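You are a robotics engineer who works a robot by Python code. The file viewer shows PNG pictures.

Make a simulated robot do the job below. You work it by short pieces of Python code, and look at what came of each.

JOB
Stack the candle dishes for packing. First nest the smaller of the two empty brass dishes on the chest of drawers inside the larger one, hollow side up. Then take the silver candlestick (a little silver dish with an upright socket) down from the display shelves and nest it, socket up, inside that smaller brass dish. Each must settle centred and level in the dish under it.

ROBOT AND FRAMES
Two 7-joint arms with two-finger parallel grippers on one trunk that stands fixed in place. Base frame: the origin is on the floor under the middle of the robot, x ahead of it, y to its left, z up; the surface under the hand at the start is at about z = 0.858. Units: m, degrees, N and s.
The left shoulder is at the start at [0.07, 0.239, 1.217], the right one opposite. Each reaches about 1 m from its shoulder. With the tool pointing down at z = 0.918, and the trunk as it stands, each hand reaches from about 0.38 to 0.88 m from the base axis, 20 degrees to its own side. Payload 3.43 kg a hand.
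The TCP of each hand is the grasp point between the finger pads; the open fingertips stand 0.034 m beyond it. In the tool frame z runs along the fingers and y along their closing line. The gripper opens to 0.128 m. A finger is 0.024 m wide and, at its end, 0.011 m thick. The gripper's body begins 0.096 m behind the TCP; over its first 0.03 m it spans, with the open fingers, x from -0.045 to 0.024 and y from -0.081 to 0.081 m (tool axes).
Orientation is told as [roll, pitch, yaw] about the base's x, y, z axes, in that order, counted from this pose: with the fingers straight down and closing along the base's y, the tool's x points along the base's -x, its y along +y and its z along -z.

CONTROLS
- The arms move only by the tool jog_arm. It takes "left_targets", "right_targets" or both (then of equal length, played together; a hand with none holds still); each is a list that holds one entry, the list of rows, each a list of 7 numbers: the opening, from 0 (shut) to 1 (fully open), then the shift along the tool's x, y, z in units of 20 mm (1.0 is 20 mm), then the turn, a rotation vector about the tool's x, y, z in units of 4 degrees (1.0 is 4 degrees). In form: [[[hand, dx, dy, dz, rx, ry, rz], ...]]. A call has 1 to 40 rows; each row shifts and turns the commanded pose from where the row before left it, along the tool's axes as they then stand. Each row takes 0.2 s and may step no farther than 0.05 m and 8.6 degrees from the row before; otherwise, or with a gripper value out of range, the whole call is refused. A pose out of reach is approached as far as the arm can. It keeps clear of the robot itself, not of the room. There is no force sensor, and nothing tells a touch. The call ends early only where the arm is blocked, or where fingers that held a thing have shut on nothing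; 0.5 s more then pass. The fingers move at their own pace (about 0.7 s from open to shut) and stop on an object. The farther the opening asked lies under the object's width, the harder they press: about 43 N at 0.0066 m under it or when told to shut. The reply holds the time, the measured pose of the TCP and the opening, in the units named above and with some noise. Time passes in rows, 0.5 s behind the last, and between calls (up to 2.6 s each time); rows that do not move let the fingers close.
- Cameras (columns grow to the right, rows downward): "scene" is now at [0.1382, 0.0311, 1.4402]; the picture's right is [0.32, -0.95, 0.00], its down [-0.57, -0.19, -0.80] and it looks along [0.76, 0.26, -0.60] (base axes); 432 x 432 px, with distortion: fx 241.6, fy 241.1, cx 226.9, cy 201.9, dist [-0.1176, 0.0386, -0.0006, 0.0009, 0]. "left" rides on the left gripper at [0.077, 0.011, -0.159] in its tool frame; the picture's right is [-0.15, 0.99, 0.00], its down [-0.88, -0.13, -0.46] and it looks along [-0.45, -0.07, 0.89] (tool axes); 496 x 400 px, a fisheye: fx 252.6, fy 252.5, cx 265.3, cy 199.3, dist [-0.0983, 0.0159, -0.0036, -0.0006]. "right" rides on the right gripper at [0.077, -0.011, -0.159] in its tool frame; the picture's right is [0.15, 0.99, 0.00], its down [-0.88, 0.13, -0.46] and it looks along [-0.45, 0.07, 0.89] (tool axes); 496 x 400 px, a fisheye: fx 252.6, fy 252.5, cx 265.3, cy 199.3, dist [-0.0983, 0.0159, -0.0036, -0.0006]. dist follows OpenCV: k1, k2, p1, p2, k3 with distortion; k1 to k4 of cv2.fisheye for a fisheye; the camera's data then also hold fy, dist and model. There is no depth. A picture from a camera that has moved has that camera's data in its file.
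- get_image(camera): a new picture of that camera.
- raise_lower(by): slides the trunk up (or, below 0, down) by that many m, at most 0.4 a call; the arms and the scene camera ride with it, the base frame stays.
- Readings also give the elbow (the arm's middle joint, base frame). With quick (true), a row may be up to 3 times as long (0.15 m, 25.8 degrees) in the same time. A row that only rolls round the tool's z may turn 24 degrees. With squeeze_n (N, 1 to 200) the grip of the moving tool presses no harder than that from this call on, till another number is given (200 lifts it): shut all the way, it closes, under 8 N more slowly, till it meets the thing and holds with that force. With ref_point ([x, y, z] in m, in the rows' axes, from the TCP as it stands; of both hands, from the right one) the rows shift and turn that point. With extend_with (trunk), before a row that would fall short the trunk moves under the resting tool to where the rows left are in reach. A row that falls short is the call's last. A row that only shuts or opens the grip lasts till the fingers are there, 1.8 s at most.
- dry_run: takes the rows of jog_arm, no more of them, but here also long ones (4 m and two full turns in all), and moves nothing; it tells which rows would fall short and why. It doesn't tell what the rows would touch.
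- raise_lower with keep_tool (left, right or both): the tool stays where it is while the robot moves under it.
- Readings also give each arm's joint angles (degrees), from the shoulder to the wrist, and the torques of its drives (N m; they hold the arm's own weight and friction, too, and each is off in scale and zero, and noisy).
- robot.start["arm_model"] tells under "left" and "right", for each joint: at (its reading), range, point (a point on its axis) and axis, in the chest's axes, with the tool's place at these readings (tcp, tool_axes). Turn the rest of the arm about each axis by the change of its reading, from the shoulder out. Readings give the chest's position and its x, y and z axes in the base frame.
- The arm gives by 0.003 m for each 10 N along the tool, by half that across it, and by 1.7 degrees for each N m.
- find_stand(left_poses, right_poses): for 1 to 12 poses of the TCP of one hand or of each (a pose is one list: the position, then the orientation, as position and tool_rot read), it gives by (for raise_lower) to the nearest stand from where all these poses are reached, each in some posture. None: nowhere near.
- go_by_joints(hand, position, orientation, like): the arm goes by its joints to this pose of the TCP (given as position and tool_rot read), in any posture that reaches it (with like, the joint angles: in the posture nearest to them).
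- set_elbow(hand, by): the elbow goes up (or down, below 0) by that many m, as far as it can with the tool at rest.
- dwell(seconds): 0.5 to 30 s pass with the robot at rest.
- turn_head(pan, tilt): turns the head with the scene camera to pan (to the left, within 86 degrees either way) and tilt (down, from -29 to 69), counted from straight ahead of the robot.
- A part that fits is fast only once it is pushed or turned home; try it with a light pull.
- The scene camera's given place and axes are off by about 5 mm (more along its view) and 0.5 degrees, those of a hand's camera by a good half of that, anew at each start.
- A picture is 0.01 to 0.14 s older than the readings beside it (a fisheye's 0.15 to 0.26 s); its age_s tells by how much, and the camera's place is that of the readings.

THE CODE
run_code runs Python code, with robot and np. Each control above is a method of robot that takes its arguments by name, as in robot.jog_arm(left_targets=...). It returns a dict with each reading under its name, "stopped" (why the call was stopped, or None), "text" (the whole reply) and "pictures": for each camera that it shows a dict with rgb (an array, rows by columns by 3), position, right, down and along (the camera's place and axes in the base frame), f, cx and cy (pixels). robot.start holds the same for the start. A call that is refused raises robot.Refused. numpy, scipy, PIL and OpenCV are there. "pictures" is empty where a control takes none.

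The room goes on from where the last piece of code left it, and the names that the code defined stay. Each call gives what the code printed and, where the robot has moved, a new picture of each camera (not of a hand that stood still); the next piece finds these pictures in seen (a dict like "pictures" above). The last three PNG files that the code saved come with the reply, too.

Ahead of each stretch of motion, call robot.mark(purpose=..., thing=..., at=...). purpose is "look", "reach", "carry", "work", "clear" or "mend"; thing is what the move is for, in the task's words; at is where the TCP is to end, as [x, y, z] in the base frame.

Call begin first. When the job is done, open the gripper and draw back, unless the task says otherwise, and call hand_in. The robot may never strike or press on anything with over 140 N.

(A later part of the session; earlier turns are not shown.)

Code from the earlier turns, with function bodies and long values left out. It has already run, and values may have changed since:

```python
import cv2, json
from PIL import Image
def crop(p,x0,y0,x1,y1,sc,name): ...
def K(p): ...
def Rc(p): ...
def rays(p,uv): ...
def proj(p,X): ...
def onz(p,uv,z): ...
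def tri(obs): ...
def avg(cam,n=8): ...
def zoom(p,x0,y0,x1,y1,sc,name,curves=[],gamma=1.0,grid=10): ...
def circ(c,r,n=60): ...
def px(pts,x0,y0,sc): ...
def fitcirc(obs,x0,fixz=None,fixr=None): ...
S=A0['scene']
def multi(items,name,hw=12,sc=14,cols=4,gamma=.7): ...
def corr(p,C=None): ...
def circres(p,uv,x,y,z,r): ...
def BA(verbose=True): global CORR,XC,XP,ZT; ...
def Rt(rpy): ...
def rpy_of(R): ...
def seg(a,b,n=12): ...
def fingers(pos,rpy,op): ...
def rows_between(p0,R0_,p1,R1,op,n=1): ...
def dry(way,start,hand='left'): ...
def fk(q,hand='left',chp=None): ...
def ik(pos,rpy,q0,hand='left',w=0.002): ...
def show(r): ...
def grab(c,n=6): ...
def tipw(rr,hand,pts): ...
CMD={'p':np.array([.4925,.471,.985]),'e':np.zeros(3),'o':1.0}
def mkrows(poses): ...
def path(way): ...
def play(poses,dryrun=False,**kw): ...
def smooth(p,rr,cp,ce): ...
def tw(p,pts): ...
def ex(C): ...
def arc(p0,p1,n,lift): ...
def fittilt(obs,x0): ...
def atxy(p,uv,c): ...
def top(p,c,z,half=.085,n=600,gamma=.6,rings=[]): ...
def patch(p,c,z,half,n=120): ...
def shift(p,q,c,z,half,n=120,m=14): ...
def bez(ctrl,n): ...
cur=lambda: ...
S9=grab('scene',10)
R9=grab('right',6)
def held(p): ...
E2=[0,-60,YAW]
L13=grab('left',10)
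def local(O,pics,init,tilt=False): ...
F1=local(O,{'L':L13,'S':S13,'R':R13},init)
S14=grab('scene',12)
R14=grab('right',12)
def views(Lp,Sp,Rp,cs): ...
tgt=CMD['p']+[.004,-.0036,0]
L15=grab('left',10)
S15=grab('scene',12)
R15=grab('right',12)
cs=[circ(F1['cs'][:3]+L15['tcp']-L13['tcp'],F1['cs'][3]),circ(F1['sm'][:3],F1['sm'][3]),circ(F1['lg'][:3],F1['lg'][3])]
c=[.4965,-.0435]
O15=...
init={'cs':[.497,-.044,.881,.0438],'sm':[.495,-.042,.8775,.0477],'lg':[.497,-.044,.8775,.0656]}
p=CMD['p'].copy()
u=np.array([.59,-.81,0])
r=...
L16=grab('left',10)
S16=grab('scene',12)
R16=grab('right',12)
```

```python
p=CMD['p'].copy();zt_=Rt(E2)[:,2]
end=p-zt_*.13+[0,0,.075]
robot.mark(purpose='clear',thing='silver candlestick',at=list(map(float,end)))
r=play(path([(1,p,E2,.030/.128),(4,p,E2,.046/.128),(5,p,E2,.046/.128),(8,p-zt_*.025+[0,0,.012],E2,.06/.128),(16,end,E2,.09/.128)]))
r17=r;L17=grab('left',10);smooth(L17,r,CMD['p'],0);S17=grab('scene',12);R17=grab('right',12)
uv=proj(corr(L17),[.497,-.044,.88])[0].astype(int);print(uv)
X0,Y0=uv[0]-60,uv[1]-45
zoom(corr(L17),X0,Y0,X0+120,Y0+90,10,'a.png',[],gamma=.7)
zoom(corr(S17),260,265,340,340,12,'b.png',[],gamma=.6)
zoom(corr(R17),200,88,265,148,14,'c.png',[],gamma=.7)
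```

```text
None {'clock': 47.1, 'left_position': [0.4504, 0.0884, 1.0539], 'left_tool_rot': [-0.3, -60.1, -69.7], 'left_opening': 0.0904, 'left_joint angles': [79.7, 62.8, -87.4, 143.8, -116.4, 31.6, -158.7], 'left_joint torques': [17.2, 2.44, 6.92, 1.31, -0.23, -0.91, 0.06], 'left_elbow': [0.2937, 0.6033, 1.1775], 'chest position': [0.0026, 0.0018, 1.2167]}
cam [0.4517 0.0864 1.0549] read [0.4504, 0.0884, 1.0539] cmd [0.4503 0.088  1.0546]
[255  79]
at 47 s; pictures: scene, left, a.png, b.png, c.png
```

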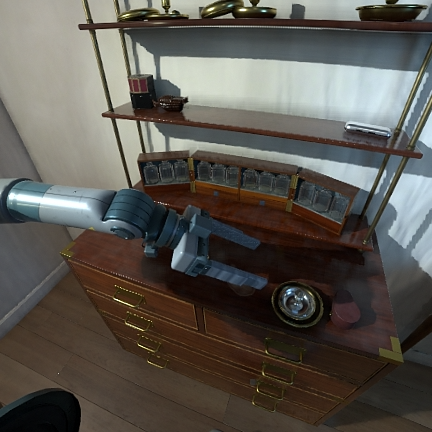

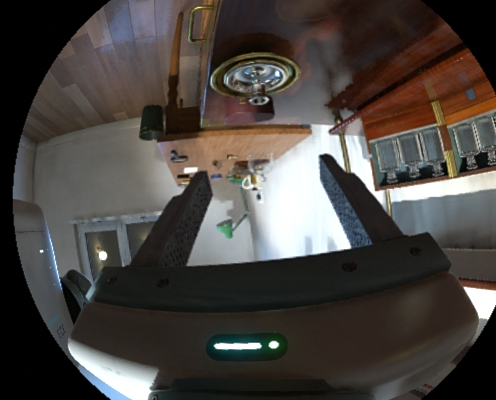

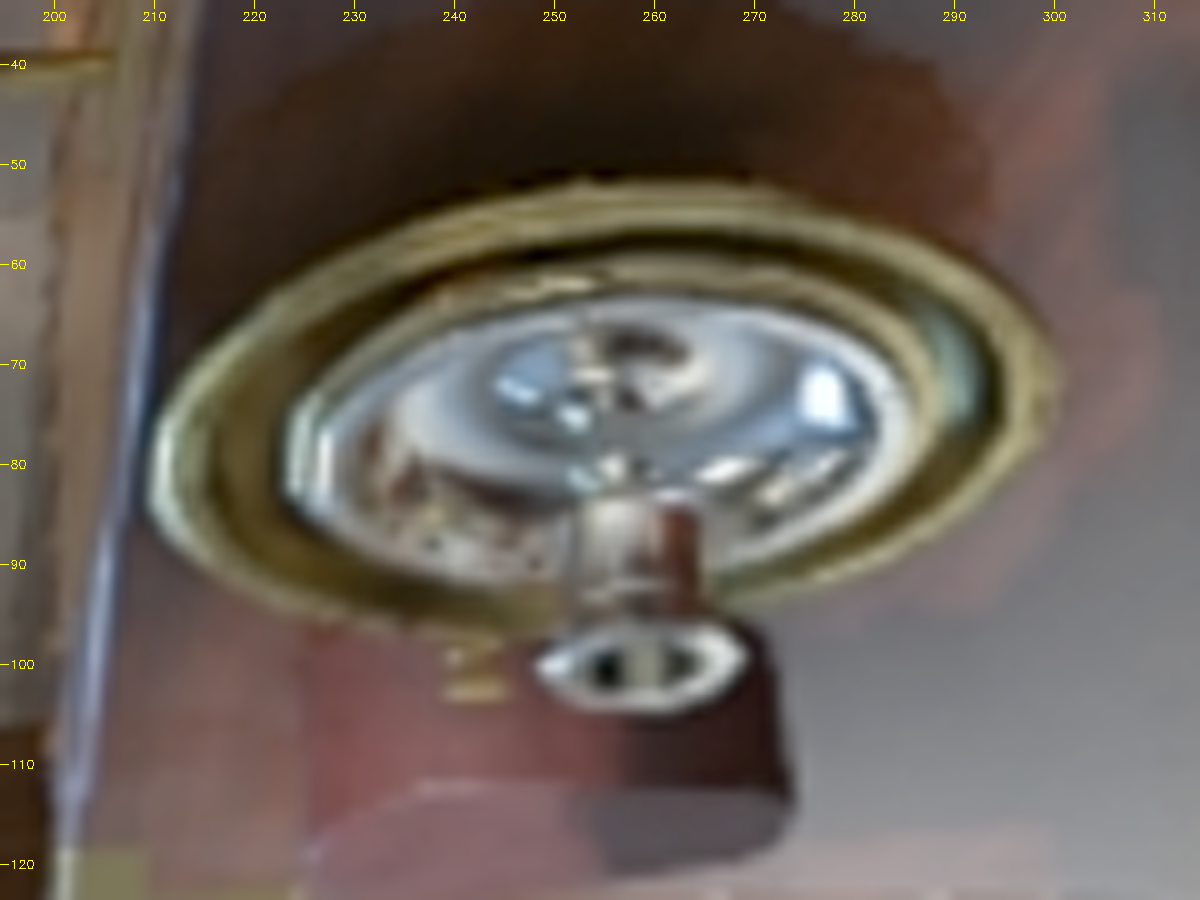

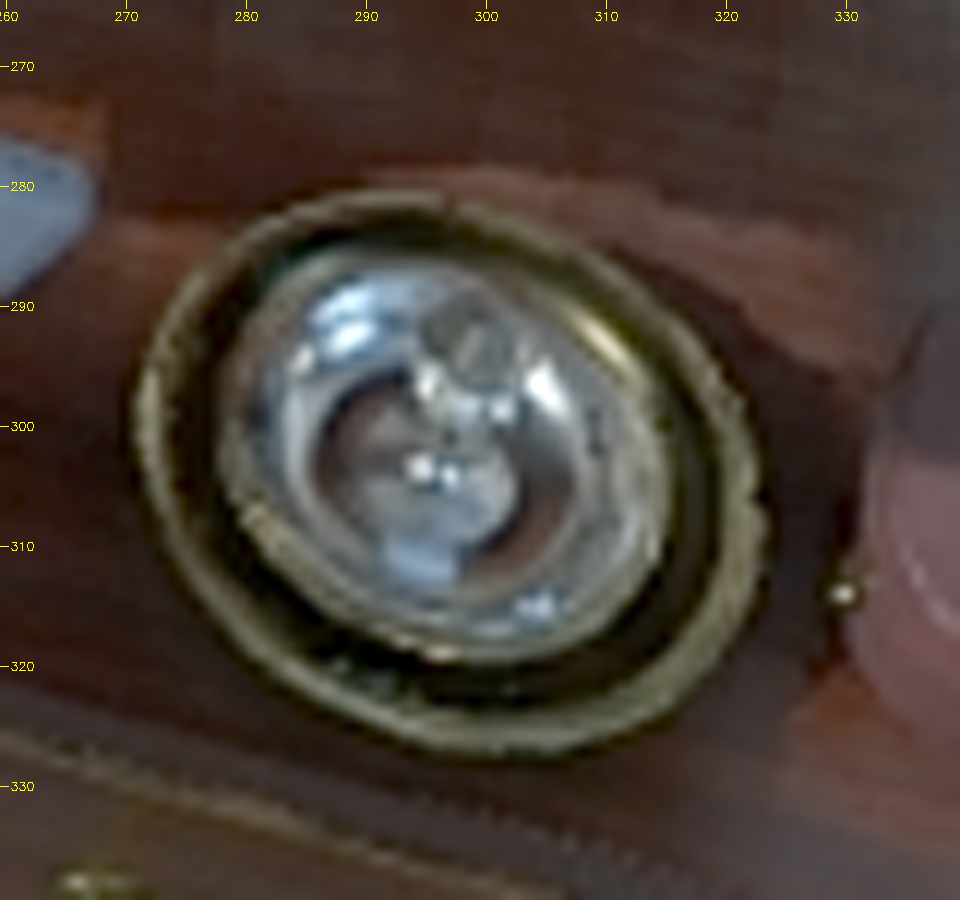

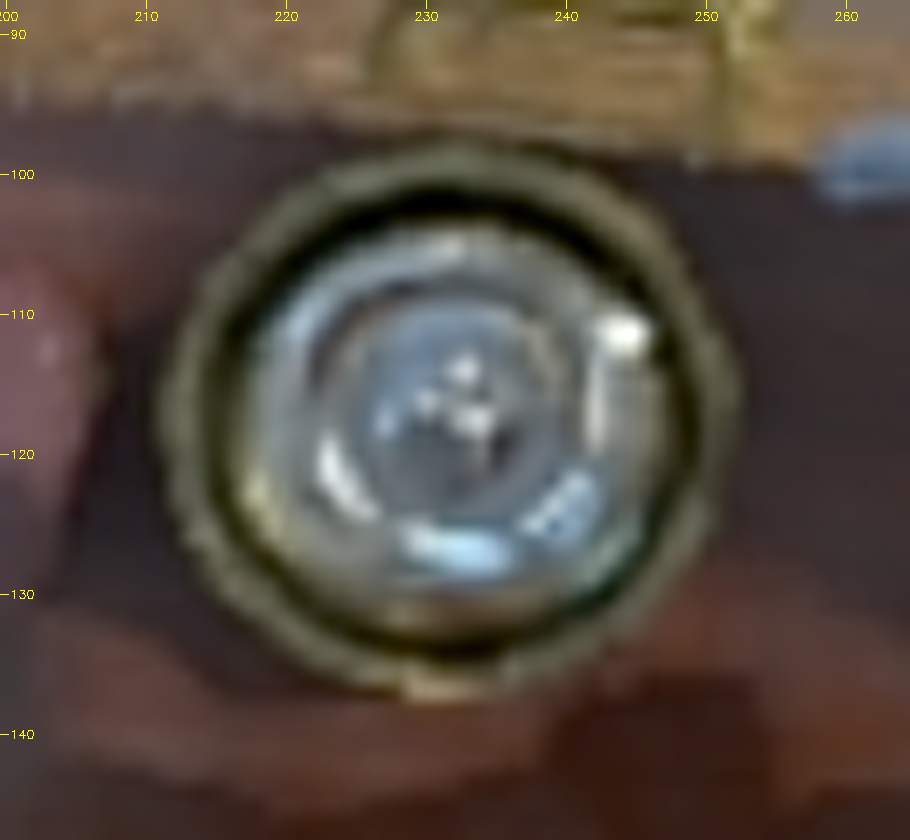

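```python
O17={'cs':[('L',px([(314,465),(335,410),(410,358),(520,318),(650,298),(770,305),(860,345),(912,420),(890,480),(820,535),(740,572),(520,588),(420,574),(345,527)],X0,Y0,10))],
   'sm':[('L',px([(284,465),(305,395),(380,325),(480,278),(620,252),(760,258),(860,295),(925,350),(947,405),(296,510)],X0,Y0,10)),
         ('S',px([(217,440),(238,525),(290,590),(380,645),(480,663),(570,645),(640,585),(673,490),(657,395),(600,320),(340,255),(250,320)],260,265,12))],
   'lg':[('L',px([(147,480),(170,405),(260,315),(390,235),(540,192),(700,180),(850,207),(970,270),(1045,340),(1062,400),(1025,465),(930,540),(800,597),(450,635),(320,622),(200,565)],X0,Y0,10)),
         ('S',px([(132,420),(155,540),(205,620),(300,703),(420,750),(540,757),(650,716),(725,640),(765,530),(747,420),(692,335),(600,255),(500,208),(390,188),(280,208),(175,295)],260,265,12))]}
F4=local(O17,{'L':L17,'S':S17},init,False) if False else local({k:O17[k] for k in ['sm','lg']},{'L':L17,'S':S17},init,True)
print('cs',fitcirc([(corr(L17),O17['cs'][0][1])],init['cs'],fixz=F4['sm'][2]+.003))
print('socket top',tri([(corr(L17),px([(642,664)],X0,Y0,10)[0]),(corr(S17),px([(470,345)],260,265,12)[0])]))
Image.fromarray(cv2.resize(np.hstack([S['rgb'],S17['rgb']]),None,fx=2,fy=2,interpolation=cv2.INTER_CUBIC)).save('a.png')
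```

```text
sm [ 0.4986 -0.0433  0.878   0.0477] [-4.1 -3. ]
lg [ 0.4972 -0.0441  0.8768  0.0656] [-0.7 -0.6]
cam shifts [-0.      0.      0.      0.0005 -0.0015 -0.0011] rms 0.5
cs (array([ 0.4974, -0.041 ,  0.881 ,  0.0429]), 0.4)
socket top (array([ 0.497 , -0.04  ,  0.9172]), [array([0.1, 0.1]), array([-0. ,  0.1])])
at 47 s; pictures: a.png
```

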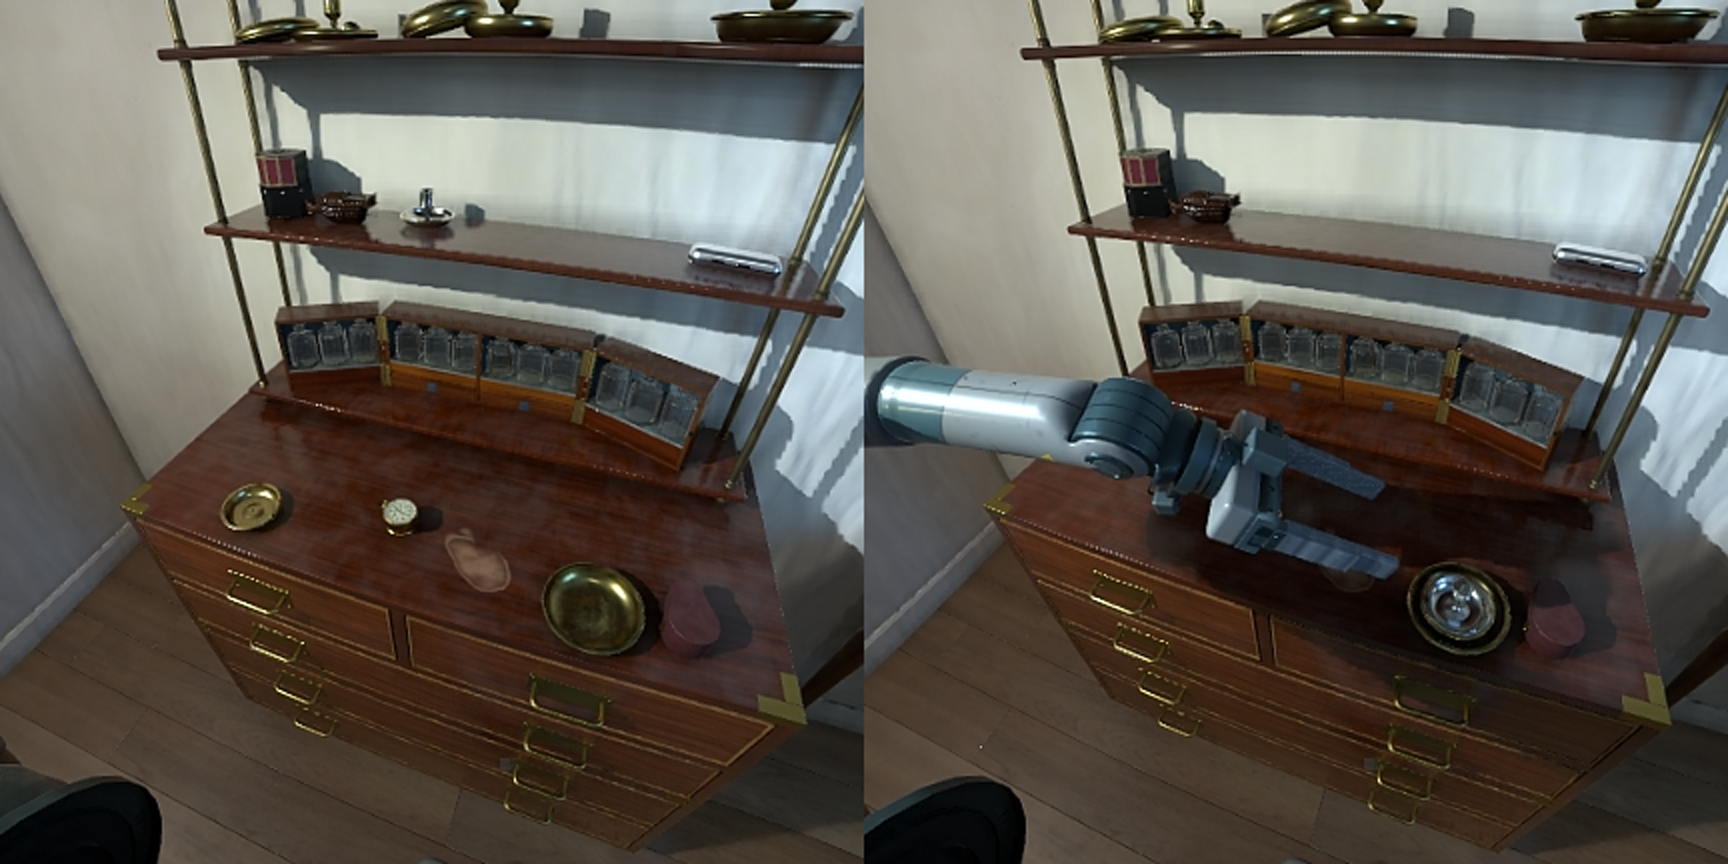

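```python
F5=local({k:O17[k] for k in ['sm','lg']},{'L':L17,'S':S17},init,False)
csf=fitcirc([(corr(L17),O17['cs'][0][1])],init['cs'],fixz=F5['sm'][2]+.003)[0];print(csf)
cs=[circ(csf[:3],csf[3],90),circ(F5['sm'][:3],F5['sm'][3],90),circ(F5['lg'][:3],F5['lg'][3],90)]
zoom(corr(L17),X0,Y0,X0+120,Y0+90,10,'a.png',cs+[circ([csf[0],csf[1],csf[2]+.0365],.0125,30)],gamma=.7)
zoom(corr(L16),170,100,350,205,7,'b.png',cs,gamma=.7)
zoom(corr(S17),260,265,340,340,12,'c.png',[c_-np.array([.0005,-.0015,-.0011]) for c_ in cs],gamma=.6)
```

```text
sm [ 0.4983 -0.042   0.8768  0.0481] [-0.1 -0.1]
lg [ 0.4964 -0.0426  0.8776  0.0656] [-0. -0.]
cam shifts [-0.      0.      0.      0.001  -0.0003 -0.0028] rms 0.74
[ 0.4981 -0.043   0.8798  0.0432]
at 47 s; pictures: a.png, b.png, c.png
```

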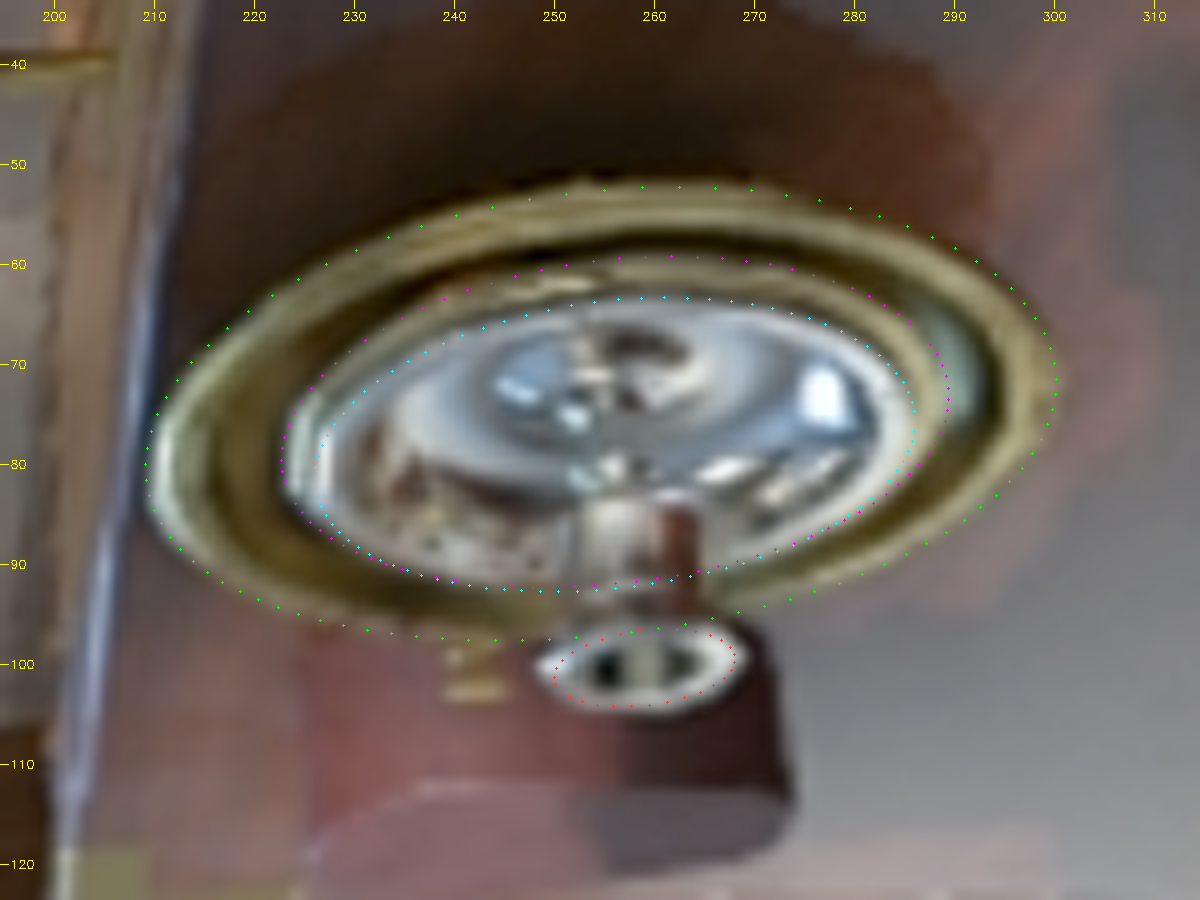

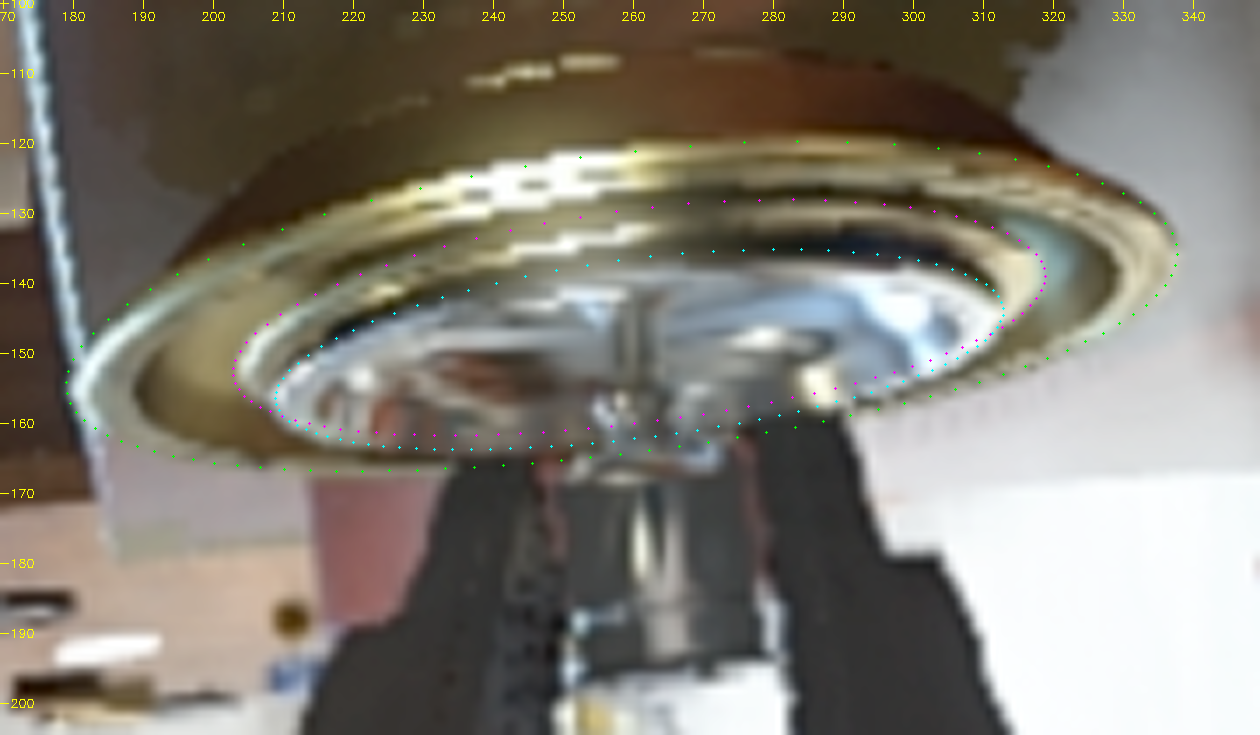

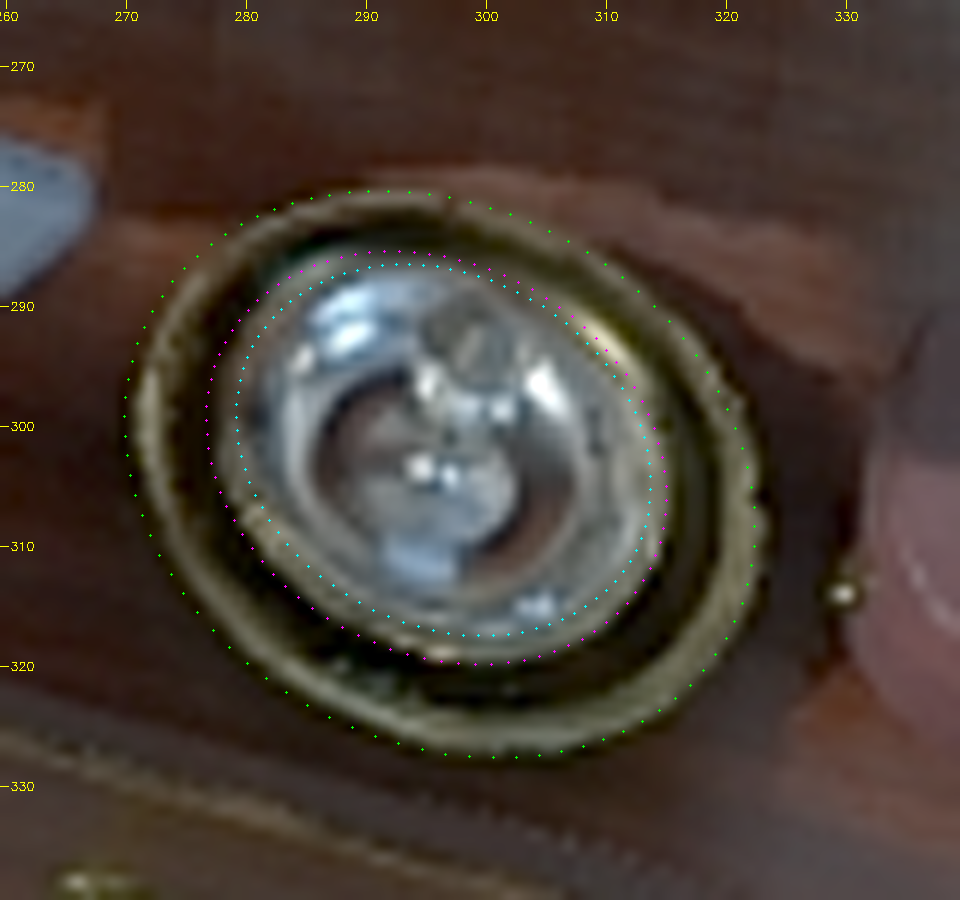

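Request:
hand_in()

```text
Handed in.
```

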